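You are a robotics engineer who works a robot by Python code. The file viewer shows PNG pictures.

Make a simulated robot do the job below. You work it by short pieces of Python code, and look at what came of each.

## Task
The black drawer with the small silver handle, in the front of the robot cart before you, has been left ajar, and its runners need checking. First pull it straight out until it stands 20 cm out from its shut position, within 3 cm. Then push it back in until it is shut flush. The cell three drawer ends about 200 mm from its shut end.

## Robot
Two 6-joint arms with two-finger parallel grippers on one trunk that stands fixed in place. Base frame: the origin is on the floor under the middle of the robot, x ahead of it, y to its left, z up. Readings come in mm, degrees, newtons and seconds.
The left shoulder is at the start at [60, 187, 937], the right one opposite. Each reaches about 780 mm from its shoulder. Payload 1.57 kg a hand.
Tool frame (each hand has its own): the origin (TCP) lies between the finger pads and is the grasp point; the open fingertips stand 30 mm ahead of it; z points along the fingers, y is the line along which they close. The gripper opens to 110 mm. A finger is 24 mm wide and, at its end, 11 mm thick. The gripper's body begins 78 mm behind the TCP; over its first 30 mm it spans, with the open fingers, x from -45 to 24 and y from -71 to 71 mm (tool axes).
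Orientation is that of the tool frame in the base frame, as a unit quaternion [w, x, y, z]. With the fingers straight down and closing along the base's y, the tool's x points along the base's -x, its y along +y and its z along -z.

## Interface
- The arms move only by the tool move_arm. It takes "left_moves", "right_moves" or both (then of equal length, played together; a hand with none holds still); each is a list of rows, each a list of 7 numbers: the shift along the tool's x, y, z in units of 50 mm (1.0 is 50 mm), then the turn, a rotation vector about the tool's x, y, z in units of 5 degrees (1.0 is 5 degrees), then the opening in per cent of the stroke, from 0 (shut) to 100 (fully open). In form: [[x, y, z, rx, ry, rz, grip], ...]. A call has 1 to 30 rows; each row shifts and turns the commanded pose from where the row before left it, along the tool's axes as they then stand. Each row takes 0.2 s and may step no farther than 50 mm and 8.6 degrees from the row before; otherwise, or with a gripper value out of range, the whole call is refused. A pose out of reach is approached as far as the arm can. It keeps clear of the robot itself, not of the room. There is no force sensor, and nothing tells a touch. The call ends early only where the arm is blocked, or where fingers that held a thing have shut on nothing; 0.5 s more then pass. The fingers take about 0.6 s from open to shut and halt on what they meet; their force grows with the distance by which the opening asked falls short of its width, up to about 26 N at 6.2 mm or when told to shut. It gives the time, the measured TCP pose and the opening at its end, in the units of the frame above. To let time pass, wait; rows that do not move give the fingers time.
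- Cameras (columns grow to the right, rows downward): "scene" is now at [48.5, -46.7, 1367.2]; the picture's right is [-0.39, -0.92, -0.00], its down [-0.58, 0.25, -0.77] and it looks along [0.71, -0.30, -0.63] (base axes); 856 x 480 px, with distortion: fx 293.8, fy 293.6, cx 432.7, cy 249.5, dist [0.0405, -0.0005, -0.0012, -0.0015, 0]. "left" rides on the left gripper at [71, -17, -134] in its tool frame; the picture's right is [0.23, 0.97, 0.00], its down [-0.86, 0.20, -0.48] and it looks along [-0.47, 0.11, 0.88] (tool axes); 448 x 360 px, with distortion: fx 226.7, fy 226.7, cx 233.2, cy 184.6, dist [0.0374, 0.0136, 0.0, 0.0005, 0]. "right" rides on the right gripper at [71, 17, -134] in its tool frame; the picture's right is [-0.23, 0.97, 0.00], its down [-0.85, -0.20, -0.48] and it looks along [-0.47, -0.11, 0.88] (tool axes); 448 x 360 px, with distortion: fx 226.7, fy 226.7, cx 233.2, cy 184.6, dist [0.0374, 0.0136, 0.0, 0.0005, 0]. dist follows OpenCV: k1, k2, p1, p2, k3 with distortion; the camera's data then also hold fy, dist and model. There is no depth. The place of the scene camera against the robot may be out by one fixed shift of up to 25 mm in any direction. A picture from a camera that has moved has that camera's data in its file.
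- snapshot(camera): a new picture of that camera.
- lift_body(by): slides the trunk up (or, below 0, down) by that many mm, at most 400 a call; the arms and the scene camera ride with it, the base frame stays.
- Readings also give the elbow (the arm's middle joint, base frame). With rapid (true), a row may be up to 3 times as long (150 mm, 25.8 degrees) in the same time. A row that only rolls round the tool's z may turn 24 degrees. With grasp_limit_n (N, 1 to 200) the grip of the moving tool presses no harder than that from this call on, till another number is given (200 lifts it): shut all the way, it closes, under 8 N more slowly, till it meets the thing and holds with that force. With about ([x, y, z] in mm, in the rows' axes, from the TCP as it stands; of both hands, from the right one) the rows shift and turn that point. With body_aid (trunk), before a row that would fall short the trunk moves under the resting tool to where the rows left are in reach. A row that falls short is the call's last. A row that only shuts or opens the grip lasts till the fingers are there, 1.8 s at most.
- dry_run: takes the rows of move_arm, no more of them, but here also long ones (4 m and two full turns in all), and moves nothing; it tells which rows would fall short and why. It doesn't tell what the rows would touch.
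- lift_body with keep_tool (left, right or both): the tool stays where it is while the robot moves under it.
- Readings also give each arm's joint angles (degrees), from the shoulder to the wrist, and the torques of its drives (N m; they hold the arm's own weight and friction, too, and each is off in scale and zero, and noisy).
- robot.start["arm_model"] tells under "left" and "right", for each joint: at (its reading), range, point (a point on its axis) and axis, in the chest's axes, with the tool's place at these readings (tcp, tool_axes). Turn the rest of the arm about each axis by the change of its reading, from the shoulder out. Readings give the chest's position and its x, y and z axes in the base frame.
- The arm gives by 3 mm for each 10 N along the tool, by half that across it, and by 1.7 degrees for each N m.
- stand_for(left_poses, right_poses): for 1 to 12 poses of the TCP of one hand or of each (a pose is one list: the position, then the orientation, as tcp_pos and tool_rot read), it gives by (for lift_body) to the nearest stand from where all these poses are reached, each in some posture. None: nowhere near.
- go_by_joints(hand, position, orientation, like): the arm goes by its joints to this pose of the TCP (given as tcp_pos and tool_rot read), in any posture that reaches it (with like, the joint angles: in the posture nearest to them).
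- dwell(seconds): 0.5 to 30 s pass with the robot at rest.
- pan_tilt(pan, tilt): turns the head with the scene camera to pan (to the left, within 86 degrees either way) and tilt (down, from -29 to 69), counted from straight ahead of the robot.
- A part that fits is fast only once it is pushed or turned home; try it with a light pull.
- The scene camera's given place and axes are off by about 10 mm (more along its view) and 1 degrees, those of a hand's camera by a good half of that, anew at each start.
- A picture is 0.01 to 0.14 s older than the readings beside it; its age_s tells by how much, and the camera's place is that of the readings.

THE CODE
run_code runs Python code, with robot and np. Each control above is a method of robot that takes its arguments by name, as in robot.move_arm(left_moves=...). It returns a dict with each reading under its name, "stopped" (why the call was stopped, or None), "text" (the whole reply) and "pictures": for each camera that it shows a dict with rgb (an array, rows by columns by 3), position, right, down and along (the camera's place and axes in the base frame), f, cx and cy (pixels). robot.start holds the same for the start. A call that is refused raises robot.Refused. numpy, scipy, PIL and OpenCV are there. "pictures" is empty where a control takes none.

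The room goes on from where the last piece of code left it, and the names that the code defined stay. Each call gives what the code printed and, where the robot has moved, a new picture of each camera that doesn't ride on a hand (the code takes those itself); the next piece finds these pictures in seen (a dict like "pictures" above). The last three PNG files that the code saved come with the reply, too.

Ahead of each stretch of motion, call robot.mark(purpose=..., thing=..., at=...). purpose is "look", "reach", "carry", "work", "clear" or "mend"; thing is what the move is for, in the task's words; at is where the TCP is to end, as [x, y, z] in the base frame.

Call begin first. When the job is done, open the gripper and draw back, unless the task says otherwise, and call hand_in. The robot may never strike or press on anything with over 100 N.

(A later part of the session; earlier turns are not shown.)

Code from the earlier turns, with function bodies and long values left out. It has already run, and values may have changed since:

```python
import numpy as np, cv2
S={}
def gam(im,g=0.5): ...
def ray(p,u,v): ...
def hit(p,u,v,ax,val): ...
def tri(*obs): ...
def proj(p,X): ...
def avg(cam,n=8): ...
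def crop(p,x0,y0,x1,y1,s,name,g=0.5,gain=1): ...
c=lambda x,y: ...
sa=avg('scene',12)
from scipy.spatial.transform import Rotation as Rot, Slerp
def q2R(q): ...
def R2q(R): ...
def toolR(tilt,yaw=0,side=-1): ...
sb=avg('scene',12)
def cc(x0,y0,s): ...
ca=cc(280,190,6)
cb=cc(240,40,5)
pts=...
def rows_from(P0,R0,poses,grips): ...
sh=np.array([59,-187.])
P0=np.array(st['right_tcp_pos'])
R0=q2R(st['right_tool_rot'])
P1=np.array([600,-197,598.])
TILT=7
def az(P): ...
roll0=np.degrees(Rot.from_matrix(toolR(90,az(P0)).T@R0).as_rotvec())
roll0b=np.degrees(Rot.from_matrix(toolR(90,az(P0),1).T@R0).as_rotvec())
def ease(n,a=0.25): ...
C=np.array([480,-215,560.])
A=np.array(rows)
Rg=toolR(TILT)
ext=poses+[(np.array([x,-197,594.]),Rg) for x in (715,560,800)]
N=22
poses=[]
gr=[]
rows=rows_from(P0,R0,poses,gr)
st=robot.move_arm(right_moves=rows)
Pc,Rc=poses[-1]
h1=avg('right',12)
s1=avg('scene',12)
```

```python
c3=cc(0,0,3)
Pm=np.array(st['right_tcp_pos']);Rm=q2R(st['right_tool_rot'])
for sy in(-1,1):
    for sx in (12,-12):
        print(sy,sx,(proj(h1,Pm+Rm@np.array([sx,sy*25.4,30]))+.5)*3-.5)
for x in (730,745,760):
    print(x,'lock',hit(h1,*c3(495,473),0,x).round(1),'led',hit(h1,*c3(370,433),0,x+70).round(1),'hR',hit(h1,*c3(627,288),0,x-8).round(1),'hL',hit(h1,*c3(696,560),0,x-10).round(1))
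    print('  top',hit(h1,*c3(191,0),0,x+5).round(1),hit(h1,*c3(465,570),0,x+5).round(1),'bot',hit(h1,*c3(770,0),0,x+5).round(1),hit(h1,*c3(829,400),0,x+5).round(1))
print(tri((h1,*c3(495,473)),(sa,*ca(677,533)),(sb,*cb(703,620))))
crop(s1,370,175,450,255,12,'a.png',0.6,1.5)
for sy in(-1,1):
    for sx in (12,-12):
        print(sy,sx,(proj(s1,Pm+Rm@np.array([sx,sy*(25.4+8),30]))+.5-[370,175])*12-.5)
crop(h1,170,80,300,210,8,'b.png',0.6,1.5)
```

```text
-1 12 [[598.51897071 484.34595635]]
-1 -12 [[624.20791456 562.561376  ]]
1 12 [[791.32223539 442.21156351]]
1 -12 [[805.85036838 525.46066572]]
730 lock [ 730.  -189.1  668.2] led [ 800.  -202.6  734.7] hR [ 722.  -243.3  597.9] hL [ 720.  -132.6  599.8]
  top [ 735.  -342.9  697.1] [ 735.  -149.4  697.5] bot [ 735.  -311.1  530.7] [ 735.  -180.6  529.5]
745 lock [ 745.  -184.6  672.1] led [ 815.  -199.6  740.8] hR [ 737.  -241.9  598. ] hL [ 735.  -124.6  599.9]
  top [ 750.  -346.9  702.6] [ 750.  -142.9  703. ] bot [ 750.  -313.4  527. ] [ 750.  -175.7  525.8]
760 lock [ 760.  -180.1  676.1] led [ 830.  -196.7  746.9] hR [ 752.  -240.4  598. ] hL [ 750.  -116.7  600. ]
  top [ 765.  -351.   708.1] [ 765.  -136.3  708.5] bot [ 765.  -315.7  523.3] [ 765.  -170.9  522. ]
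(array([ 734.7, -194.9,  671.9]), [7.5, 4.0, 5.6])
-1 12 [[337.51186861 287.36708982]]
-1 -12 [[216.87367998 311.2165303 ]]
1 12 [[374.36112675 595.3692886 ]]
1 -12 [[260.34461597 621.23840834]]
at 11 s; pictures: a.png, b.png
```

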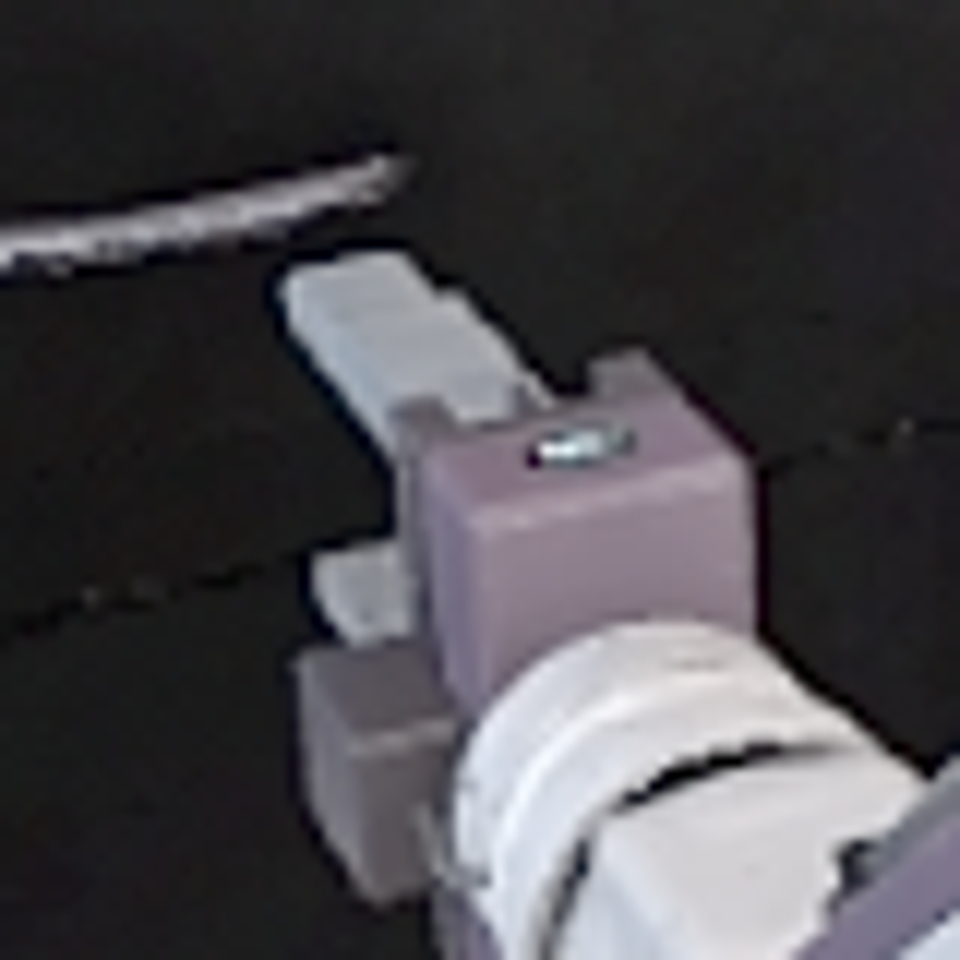

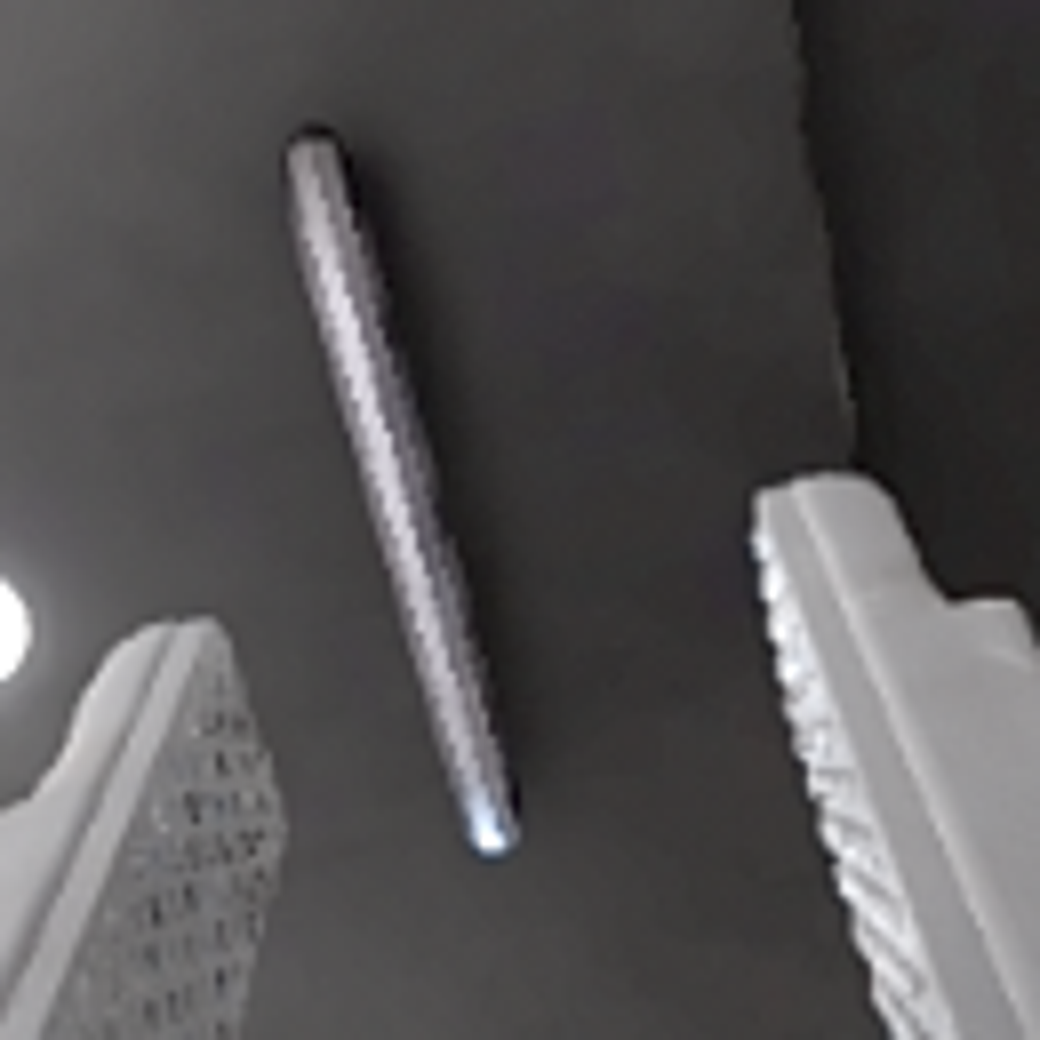

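```python
def go(P,n,grip,R=None,a=0.3,**kw):
    global Pc,Rc,st
    R=Rc if R is None else R
    sl=Slerp([0,1],Rot.from_matrix([Rc,R]))
    ps=[(Pc+(np.array(P,float)-Pc)*u,sl(min(1,u)).as_matrix()) for u in ease(n,a)]
    st=robot.move_arm(right_moves=rows_from(Pc,Rc,ps,[grip]*n),**kw)
    Pc,Rc=ps[-1]
    print('stopped',st['stopped'],'cmd',Pc.round(1),{k:st[k] for k in st if k.startswith('right') or k in('clock','chest position')})
robot.mark(purpose="reach",thing="silver handle of the black drawer",at=[668,-189,601])
go([668,-189,601],5,35)
h2=avg('right',12);s2=avg('scene',8);st2=st
crop(h2,0,0,448,360,3,'a.png',0.6,1.5)
def blob(p,u,v,r,th=0.5):
    x0,y0=int(u-r),int(v-r);g=p['rgb'][y0:y0+2*r+1,x0:x0+2*r+1,:2].mean(2)
    G=cv2.resize(g,None,fx=8,fy=8,interpolation=cv2.INTER_CUBIC);lo=np.percentile(G,15);hi=np.percentile(G,97)
    m=(G>lo+th*(hi-lo)).astype(np.uint8);n,l,stt,ce=cv2.connectedComponentsWithStats(m)
    i=1+np.argmin(np.linalg.norm(ce[1:]-np.array([(u-x0+.5)*8,(v-y0+.5)*8]),axis=1))
    return x0+(ce[i,0]+.5)/8-.5,y0+(ce[i,1]+.5)/8-.5
```

```text
stopped None cmd [ 668. -189.  601.] {'clock': 12.6, 'right_tcp_pos': [666.4, -190.0, 600.0], 'right_tool_rot': [0.466, -0.53, 0.533, -0.467], 'right_grip_width': 38.5, 'right_joint angles': [0.2, 26.5, 0.0, 106.1, -0.1, -35.3, -89.8], 'right_joint torques': [-0.18, -10.98, 0.5, -5.53, 0.03, -1.51, -0.02], 'right_elbow': [217.7, -189.0, 779.6], "right joints allow a turn about the tool's z of": [260.0, -80.0], 'chest position': [-0.1, -0.2, 537.1]}
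at 13 s; pictures: scene, a.png
```

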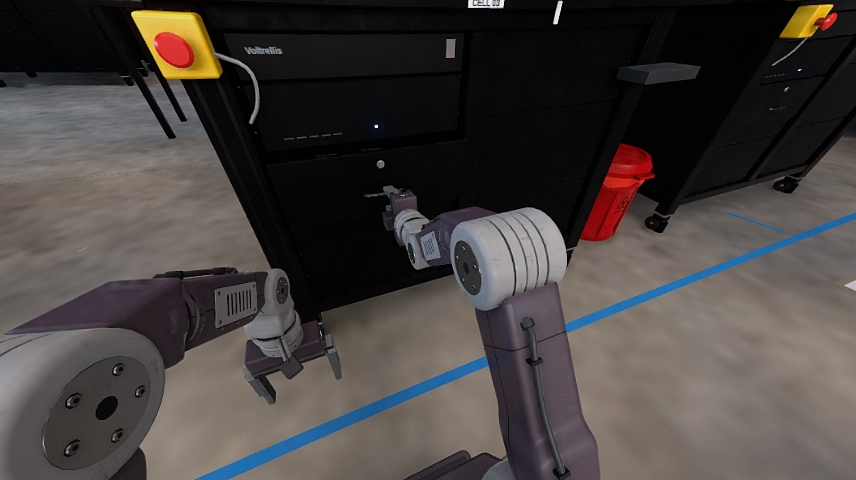

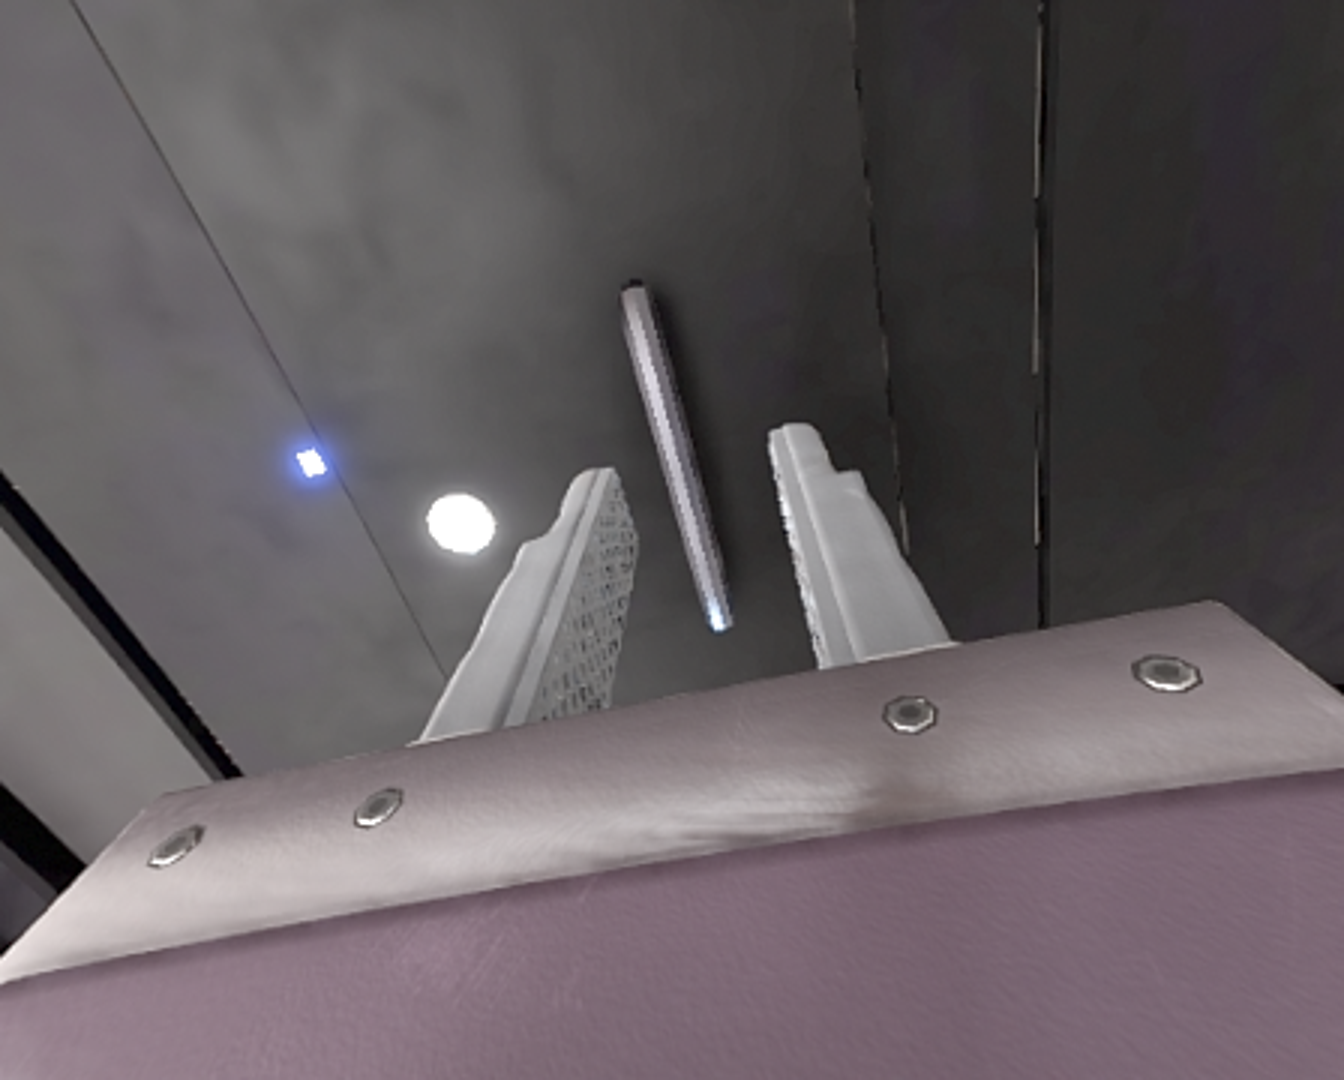

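```python
l1=blob(h1,*c3(495,473),13,0.6);l2=blob(h2,*c3(461,523),16,0.6)
e1=blob(h1,*c3(370,433),7,0.6);e2=blob(h2,*c3(311,462),8,0.6)
print(l1,l2,e1,e2)
print('lock',tri((h1,*l1),(h2,*l2)),'led',tri((h1,*e1),(h2,*e2)))
print('hL',tri((h1,*c3(696,560)),(h2,*c3(720,631))))
for x in (720,730,740,750,760):
    t1=hit(h1,*c3(191,0),0,x),hit(h1,*c3(465,570),0,x);b1=hit(h1,*c3(770,0),0,x),hit(h1,*c3(829,400),0,x)
    t2=hit(h2,*c3(73,0),0,x),hit(h2,*c3(447,680),0,x);b2=hit(h2,*c3(852,0),0,x),hit(h2,*c3(906,540),0,x)
    print(x,'height',np.mean(t1,0)[2]-np.mean(b1,0)[2],np.mean(t2,0)[2]-np.mean(b2,0)[2],[round(v[2],1) for v in (*t1,*t2,*b1,*b2)])
    print('   handle',hit(h1,*c3(627,288),0,x).round(1),hit(h1,*c3(696,560),0,x).round(1),hit(h2,*c3(634,284),0,x).round(1),hit(h2,*c3(720,631),0,x).round(1))
Pm=np.array(st['right_tcp_pos']);Rm=q2R(st['right_tool_rot'])
for sy in(-1,1):
    for sx in (12,-12):
        print(sy,sx,(proj(h2,Pm+Rm@np.array([sx,sy*19.25,30]))+.5)*3-.5)
r0=S['right'];Pm0=np.array(robot.start['right_tcp_pos']);Rm0=q2R(robot.start['right_tool_rot'])
for sy in(-1,1):
    for sx in (12,-12):
        print(sy,sx,(proj(r0,Pm0+Rm0@np.array([sx,sy*55.1,30]))+.5)*2-.5)
```

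```text
(np.float64(164.52153378656777), np.float64(157.6681963329213)) (np.float64(153.09953978255498), np.float64(174.28318198665679)) (np.float64(122.78639666307858), np.float64(143.79621905274487)) (np.float64(103.31315146579804), np.float64(153.9199918566775))
lock (array([ 735.2, -187.4,  670.1]), [0.4, 0.4]) led (array([ 799.8, -203.2,  734.8]), [0.3, 0.3])
hL (array([ 726.7, -129. ,  600.1]), [0.3, 0.3])
720 height 157.92351564960018 154.35728179152966 [np.float64(691.6), np.float64(692.0), np.float64(690.0), np.float64(689.8), np.float64(534.4), np.float64(533.3), np.float64(536.1), np.float64(535.1)]
   handle [ 720.  -243.5  597.9] [ 720.  -132.6  599.8] [ 720.  -243.6  598.7] [ 720.  -133.6  600.4]
730 height 164.08037785816157 162.55034345774664 [np.float64(695.3), np.float64(695.6), np.float64(694.8), np.float64(694.5), np.float64(531.9), np.float64(530.8), np.float64(532.6), np.float64(531.6)]
   handle [ 730.  -242.6  598. ] [ 730.  -127.3  599.8] [ 730.  -242.6  598.6] [ 730.  -126.8  600.3]
740 height 170.23724006672296 170.74340512396373 [np.float64(698.9), np.float64(699.3), np.float64(699.5), np.float64(699.2), np.float64(529.5), np.float64(528.3), np.float64(529.2), np.float64(528.1)]
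   handle [ 740.  -241.6  598. ] [ 740.  -122.   599.9] [ 740.  -241.7  598.5] [ 740.  -120.   600.3]
750 height 176.39410227528435 178.93646679018093 [np.float64(702.6), np.float64(703.0), np.float64(704.2), np.float64(703.9), np.float64(527.0), np.float64(525.8), np.float64(525.7), np.float64(524.6)]
   handle [ 750.  -240.6  598. ] [ 750.  -116.7  600. ] [ 750.  -240.7  598.3] [ 750.  -113.2  600.3]
760 height 182.55096448384575 187.12952845639802 [np.float64(706.2), np.float64(706.6), np.float64(709.0), np.float64(708.7), np.float64(524.5), np.float64(523.2), np.float64(522.3), np.float64(521.1)]
   handle [ 760.  -239.6  598. ] [ 760.  -111.4  600.1] [ 760.  -239.8  598.2] [ 760.  -106.4  600.2]
-1 12 [[619.6858464  477.01042376]]
-1 -12 [[644.38393488 556.55401994]]
1 12 [[766.88635303 444.75699225]]
1 -12 [[783.02967185 528.18202993]]
-1 12 [[326.96640217 336.17874125]]
-1 -12 [[348.25552819 386.75947928]]
1 12 [[607.04672319 274.13250172]]
1 -12 [[611.99245854 332.164878  ]]
at 13 s; pictures: none, as the robot has not moved
```

```python
for x in (780,790,800,810,820):
    print(x,'lower seam',[round(float(hit(*a,0,x)[2]),1) for a in ((h1,*c3(951,0)),(h1,*c3(975,580)),(h2,*c3(1044,0)),(h2,*c3(1043,625)))])
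robot.mark(purpose="reach",thing="silver handle of the black drawer",at=[704,-185,601.5])
go([704,-185,601.5],4,28)
h3=avg('right',6)
print('lock',tri((h1,*l1),(h3,*blob(h3,*proj(h3,[735.2,-187.4,670.1])[0],19,0.6))))
go(Pc,1,0)
h4=avg('right',6);s4=avg('scene',8);stg=st
crop(h3,0,0,448,360,2,'a.png',0.6,1.5);crop(h4,0,0,448,360,2,'b.png',0.6,1.5);crop(s4,340,150,440,250,9,'c.png',0.6,1.5)
```

```text
780 lower seam [452.2, 451.5, 458.3, 454.8]
790 lower seam [447.5, 446.9, 452.6, 448.9]
800 lower seam [442.9, 442.3, 446.8, 443.0]
810 lower seam [438.3, 437.7, 441.1, 437.1]
820 lower seam [433.7, 433.0, 435.3, 431.2]
stopped None cmd [ 704.  -185.   601.5] {'clock': 13.8, 'right_tcp_pos': [703.3, -185.2, 599.8], 'right_tool_rot': [0.467, -0.531, 0.533, -0.466], 'right_grip_width': 30.7, 'right_joint angles': [-0.4, 32.7, 0.0, 95.0, 1.1, -30.3, -90.8], 'right_joint torques': [0.77, -11.8, 0.52, -6.95, -0.05, -1.75, 0.1], 'right_elbow': [241.6, -187.6, 760.9], "right joints allow a turn about the tool's z of": [260.0, -80.0], 'chest position': [-0.2, -0.1, 537.1]}
lock (array([ 732.6, -188.1,  669.3]), [0.3, 0.3])
stopped None cmd [ 704.  -185.   601.5] {'clock': 14.6, 'right_tcp_pos': [703.2, -184.8, 601.3], 'right_tool_rot': [0.467, -0.531, 0.533, -0.466], 'right_grip_width': 9.7, 'right_joint angles': [-0.4, 32.6, 0.0, 94.8, 0.9, -30.0, -90.6], 'right_joint torques': [0.42, -10.63, 0.5, -5.44, -0.02, -0.95, 0.03], 'right_elbow': [241.6, -187.6, 760.9], "right joints allow a turn about the tool's z of": [260.0, -80.0], 'chest position': [-0.3, -0.1, 537.2]}
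at 15 s; pictures: scene, a.png, b.png, c.png
```

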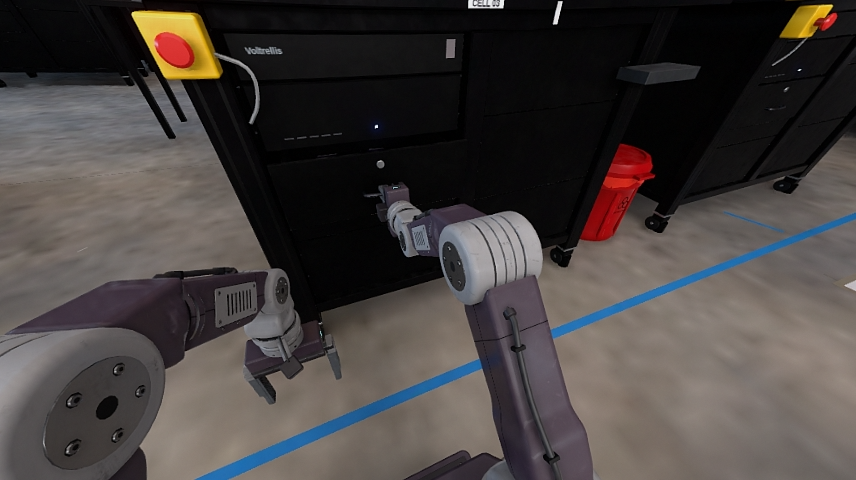

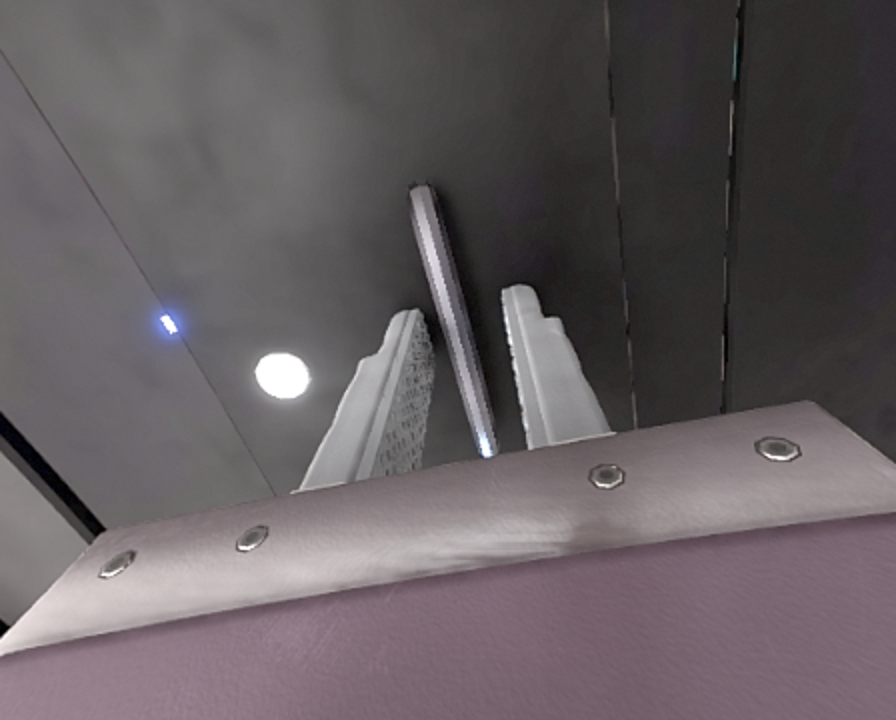

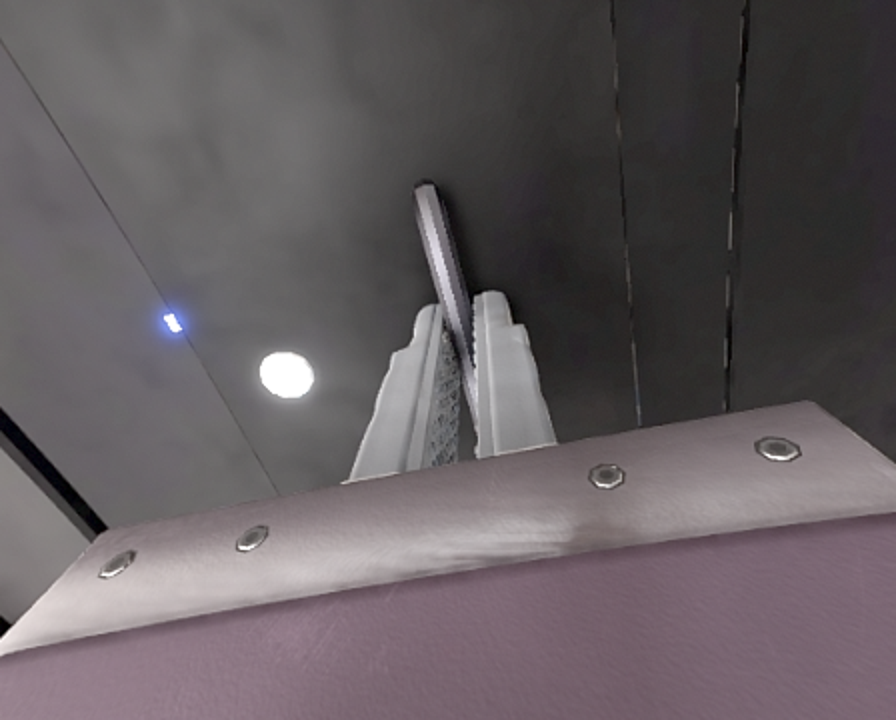

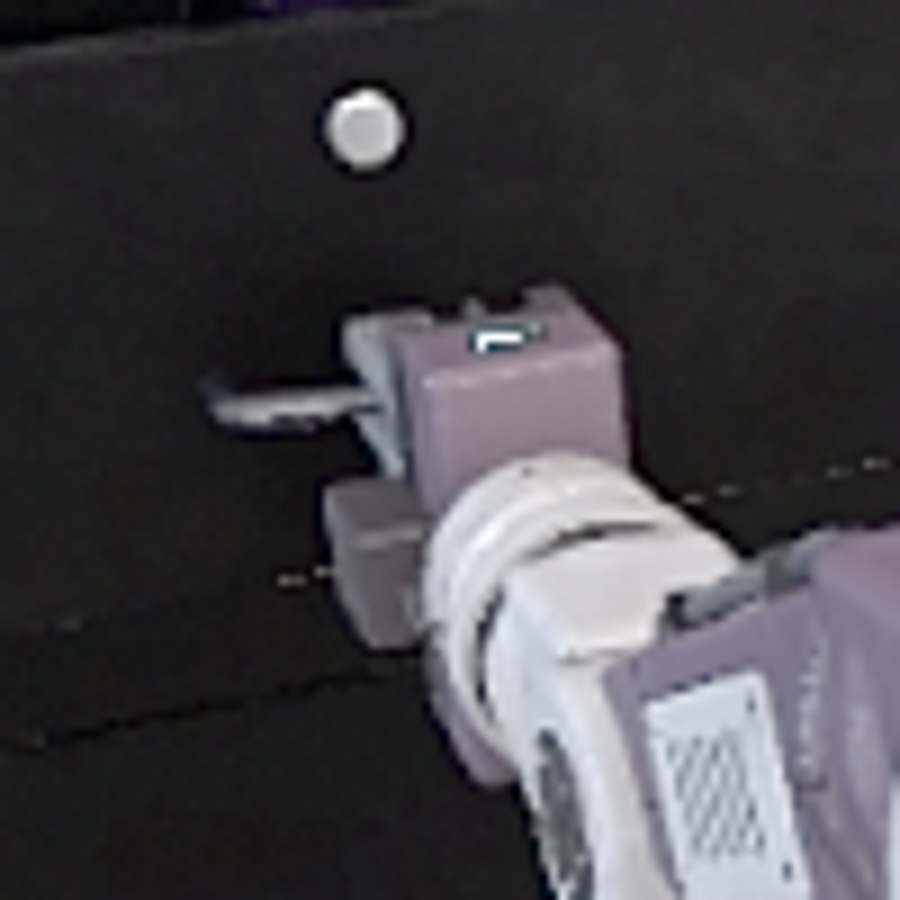

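```python
robot.mark(purpose="work",thing="black drawer (pull out to 20 cm)",at=[572,-185,601.5])
go([572,-185,601.5],14,0)
h5=avg('right',8);s5=avg('scene',10);st5=st
print('lock in hand cam',blob(h4,143,187,19,0.6),blob(h5,143,187,19,0.6))
L0=hit(s4,*blob(s4,380,164,7),2,667.9);print(L0)
u=proj(s5,L0+[-130,0,0])[0];L5=hit(s5,*blob(s5,*u,8),2,667.9);print(u,L5,L5-L0)
crop(h5,0,0,448,360,2,'a.png',0.6,1.5);crop(s5,230,80,530,320,4,'b.png',0.6,2)
```

```text
stopped None cmd [ 572.  -185.   601.5] {'clock': 17.7, 'right_tcp_pos': [570.4, -185.4, 602.4], 'right_tool_rot': [0.466, -0.531, 0.533, -0.466], 'right_grip_width': 9.7, 'right_joint angles': [-0.6, 11.1, 0.0, 130.8, 1.0, -44.4, -90.6], 'right_joint torques': [1.65, -8.94, 0.36, -5.32, 0.39, -1.52, 0.03], 'right_elbow': [148.0, -188.7, 809.9], "right joints allow a turn about the tool's z of": [260.0, -80.0], 'chest position': [-0.1, -0.0, 537.1]}
lock in hand cam (np.float64(142.52192187388926), np.float64(187.13209550721547)) (np.float64(142.4275030334392), np.float64(187.08210137040078))
[ 742.61653363 -201.86401991  667.9       ]
[396.42757055 186.42915287] [ 608.95595722 -199.82288784  667.9       ] [-133.66057641    2.04113207    0.        ]
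at 18 s; pictures: scene, a.png, b.png
```

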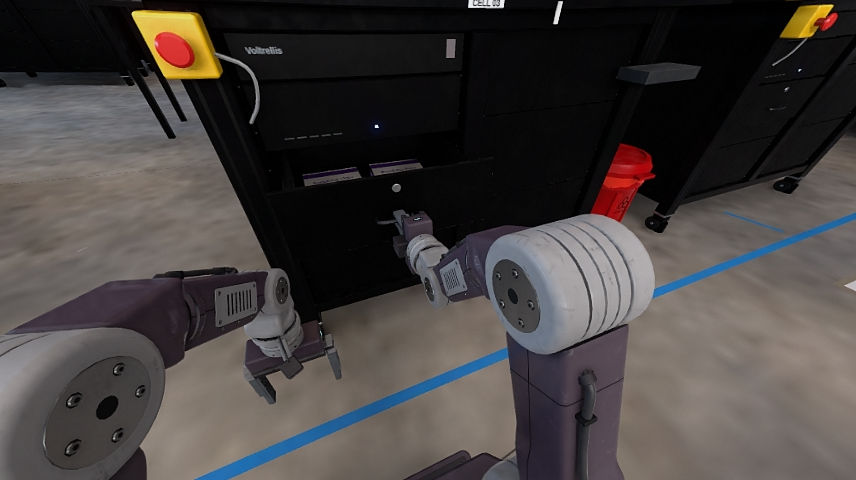

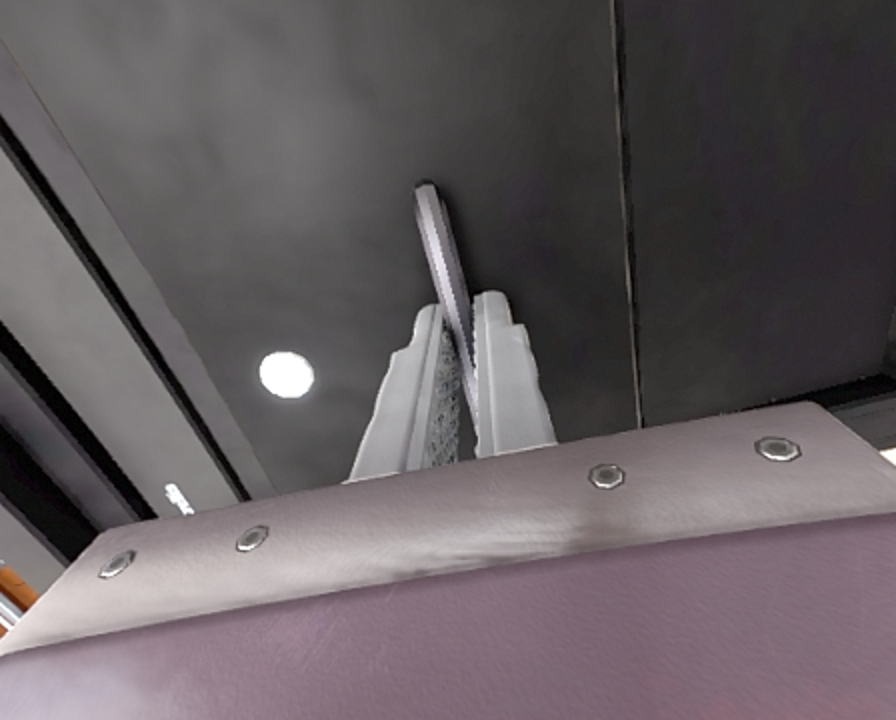

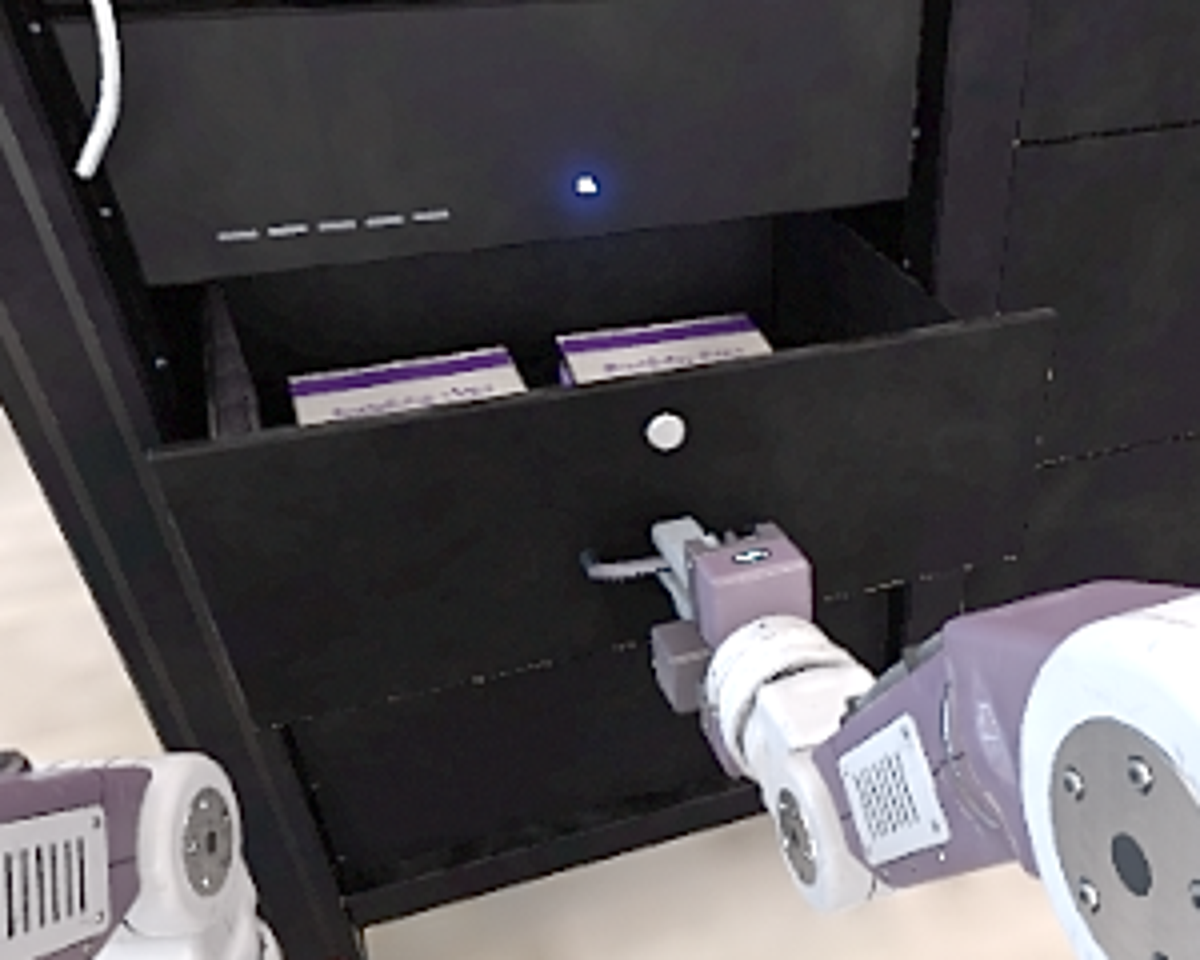

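```python
c5=cc(230,80,4)
print('drawer top corners now',hit(s5,*c5(150,458),2,694).round(1),hit(s5,*c5(1055,313),2,693.5).round(1))
print('panel lower corners',hit(s5,*c5(148,287),2,700).round(1),hit(s5,*c5(908,198),2,700).round(1))
crop(sa,290,180,490,400,5,'a.png',0.6,3)
crop(s5,230,0,530,330,4,'b.png',0.6,3)
```

```text
drawer top corners now [625.   42.8 694. ] [ 611.1 -441.7  693.5]
panel lower corners [832.6  40.8 700. ] [ 813.3 -446.7  700. ]
at 18 s; pictures: a.png, b.png
```

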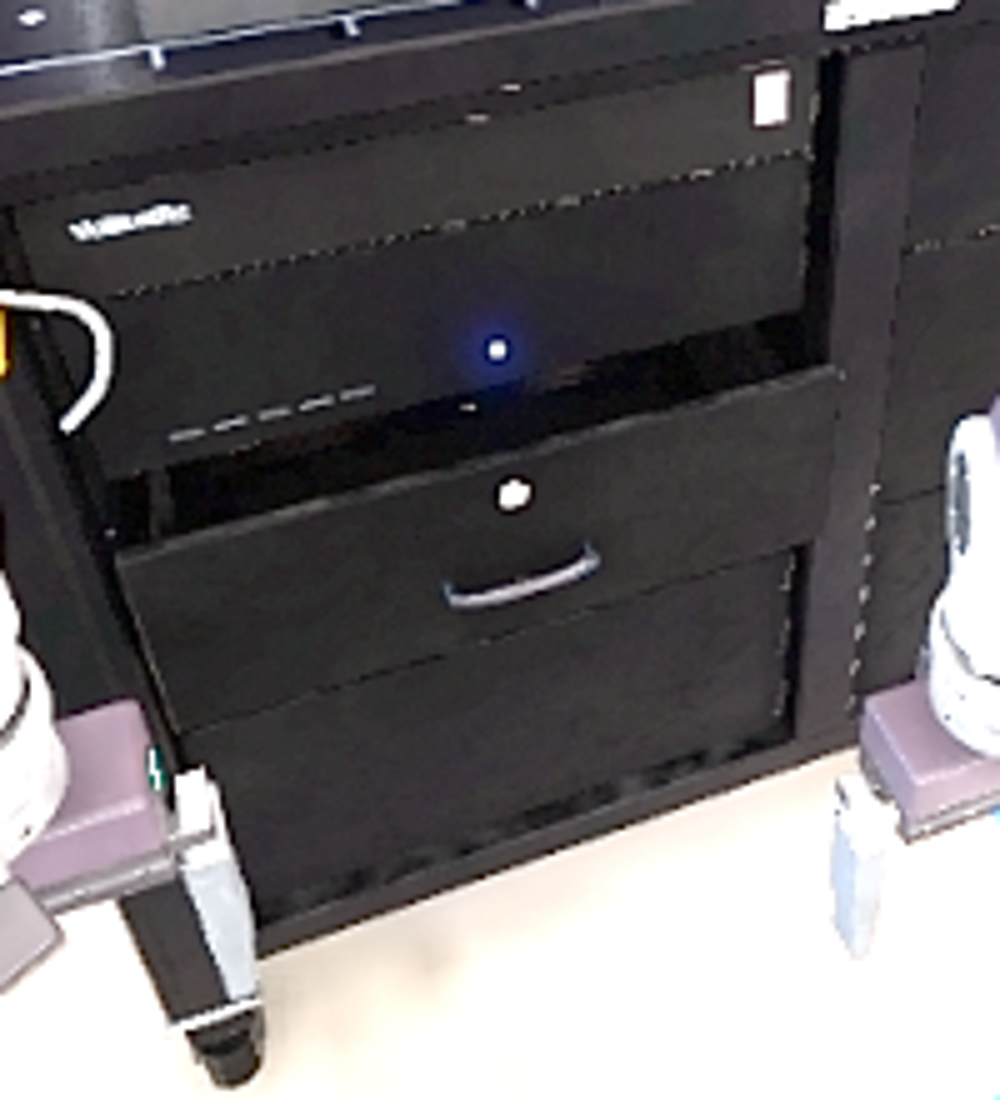

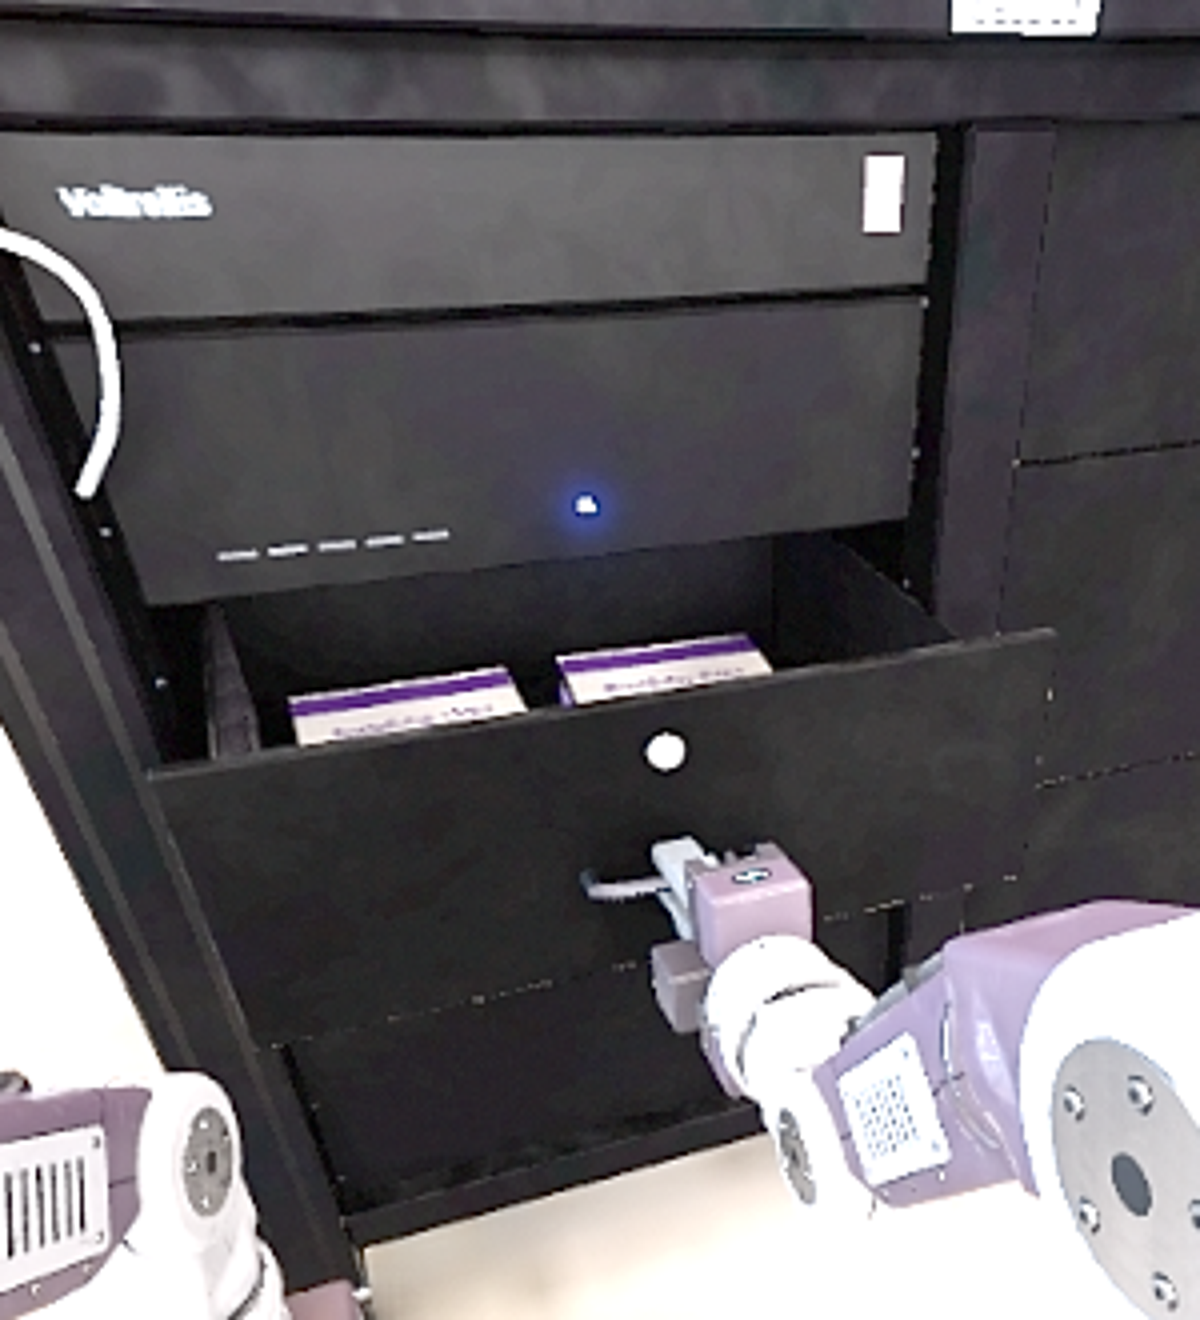

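```python
cA=cc(290,180,5);cB=cc(230,0,4)
print('post',tri((sa,*cA(920,45)),(s5,*cB(1055,122))),tri((sa,*cA(908,248)),(s5,*cB(1018,463))),'panel BL',tri((sa,*cA(112,481)),(s5,*cB(148,606))))
robot.dwell(seconds=1.0)
robot.mark(purpose="work",thing="black drawer (push shut)",at=[761,-185,601.5])
go([761,-185,601.5],19,0)
h6=avg('right',8);s6=avg('scene',10);st6=st
print('lock in hand cam',blob(h6,143,187,19,0.6))
u=proj(s6,L0+[56,0,0])[0];L6=hit(s6,*blob(s6,*u,7),2,667.9);print(u,L6,L6-L0)
crop(h6,0,0,448,360,2,'a.png',0.6,1.5);crop(s6,230,80,530,320,4,'b.png',0.6,3)
```

```text
post (array([ 780. , -506.7,  918.4]), [3.8, 3.8]) (array([ 820.7, -535.9,  724.6]), [1.1, 1.1]) panel BL (array([819.2,  39.8, 705.1]), [0.7, 0.7])
stopped None cmd [ 761.  -185.   601.5] {'clock': 22.8, 'right_tcp_pos': [761.1, -185.8, 602.5], 'right_tool_rot': [0.466, -0.532, 0.532, -0.466], 'right_grip_width': 9.7, 'right_joint angles': [-0.3, 43.4, 0.0, 74.1, 0.9, -20.1, -90.7], 'right_joint torques': [2.23, -13.57, 0.41, -5.93, 0.26, -1.46, 0.06], 'right_elbow': [280.0, -187.2, 722.4], "right joints allow a turn about the tool's z of": [260.0, -80.0], 'chest position': [0.1, -0.5, 537.5]}
lock in hand cam (np.float64(142.50624797800066), np.float64(187.1507265717675))
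[374.43805672 155.25247859] [ 799.63950534 -202.17726701  667.9       ] [57.02297172 -0.3132471   0.        ]
at 23 s; pictures: scene, a.png, b.png
```

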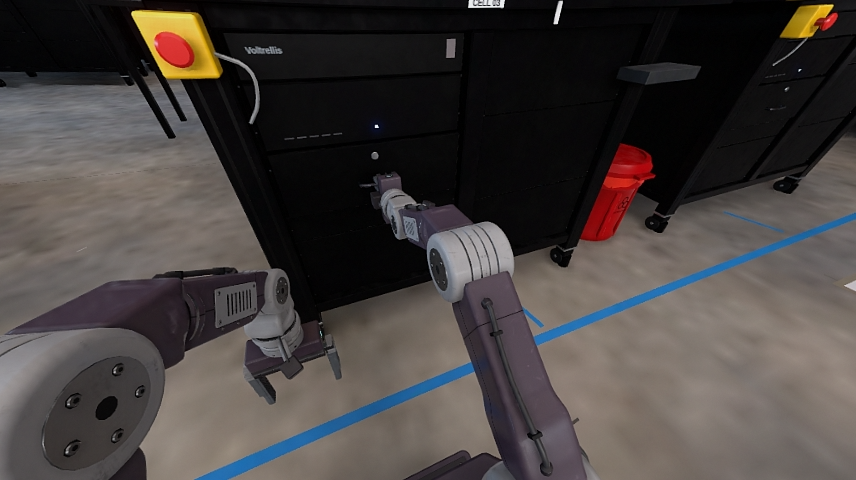

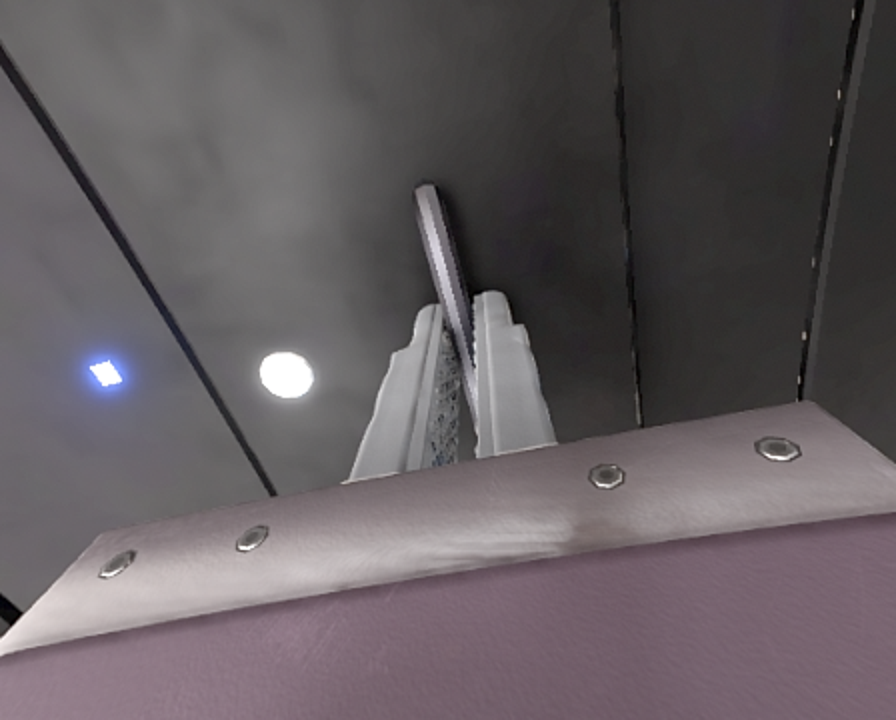

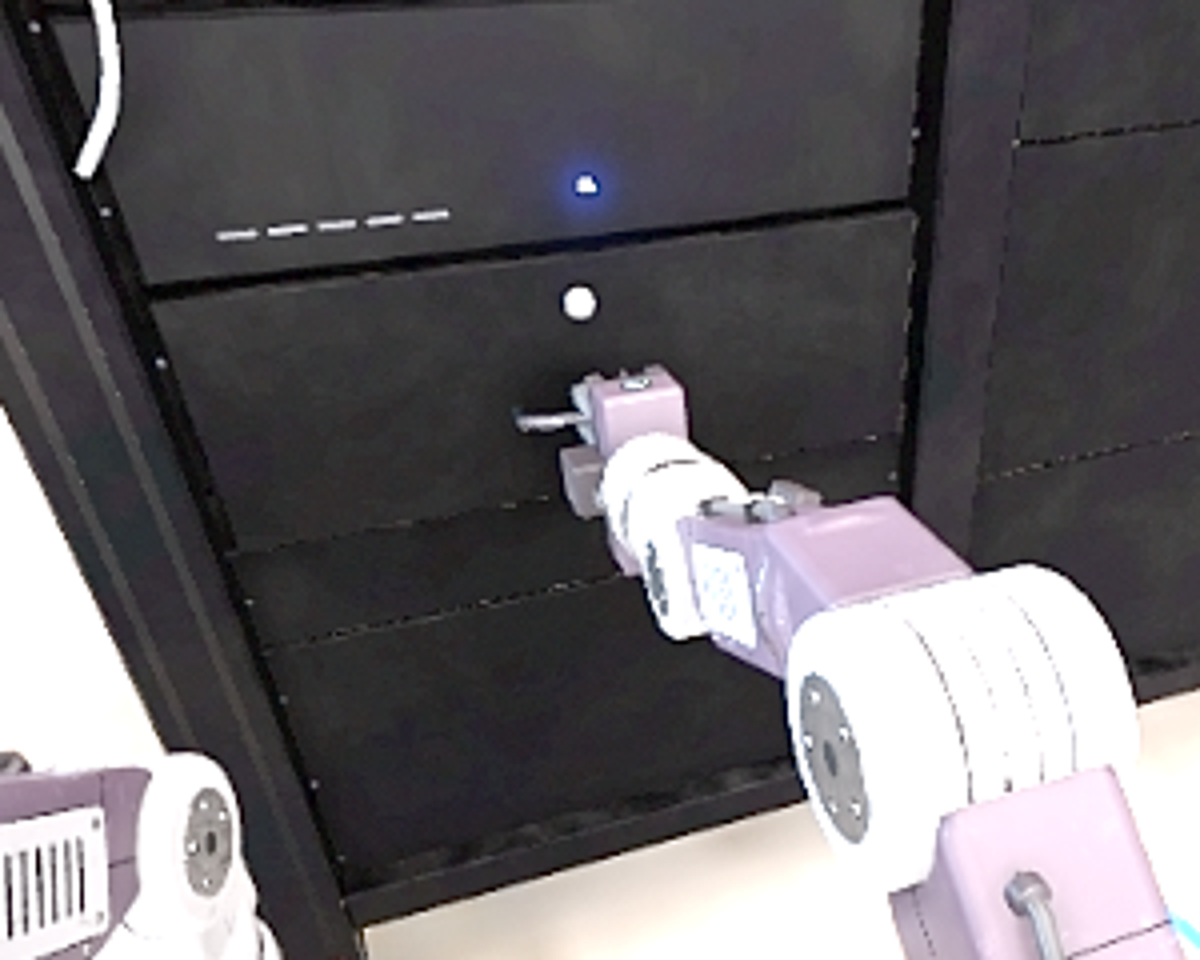

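```python
e6=blob(h6,52.5,186,12,0.6);print('led',tri((h1,*e1),(h2,*e2),(h6,*e6)))
robot.mark(purpose="work",thing="black drawer (push shut)",at=[774,-185,601.5])
go([774,-185,601.5],4,0)
h7=avg('right',8);s7=avg('scene',10);st7=st
e7=blob(h7,*proj(h7,tri((h1,*e1),(h2,*e2),(h6,*e6))[0])[0],14,0.6)
print('lock in hand cam',blob(h7,143,187,19,0.6),'led',e6,e7)
u=proj(s7,L0+[65,0,0])[0];L7=hit(s7,*blob(s7,*u,7),2,667.9);print(u,L7,L7-L0)
crop(h7,0,0,448,360,2,'a.png',0.6,1.5);crop(s7,230,80,530,320,4,'b.png',0.6,3)
```

```text
led (array([ 799.5, -203.8,  734.8]), [0.8, 0.2, 1.0])
stopped None cmd [ 774.  -185.   601.5] {'clock': 23.9, 'right_tcp_pos': [764.5, -184.9, 601.4], 'right_tool_rot': [0.466, -0.531, 0.532, -0.467], 'right_grip_width': 9.5, 'right_joint angles': [-0.3, 44.8, 0.0, 72.0, 0.7, -19.2, -90.6], 'right_joint torques': [2.33, -13.59, 0.3, -10.77, -0.03, -2.8, 0.2], 'right_elbow': [283.9, -185.9, 719.1], "right joints allow a turn about the tool's z of": [260.0, -80.0], 'chest position': [0.1, 0.9, 537.0]}
lock in hand cam (np.float64(142.14466239407915), np.float64(188.01850486252636)) led (np.float64(52.62157645613528), np.float64(186.40433046683046)) (np.float64(50.443807984256395), np.float64(188.53108307562553))
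[373.25624971 154.60422535] [ 802.05913008 -202.4297784   667.9       ] [59.44259645 -0.56575849  0.        ]
at 24 s; pictures: scene, a.png, b.png
```

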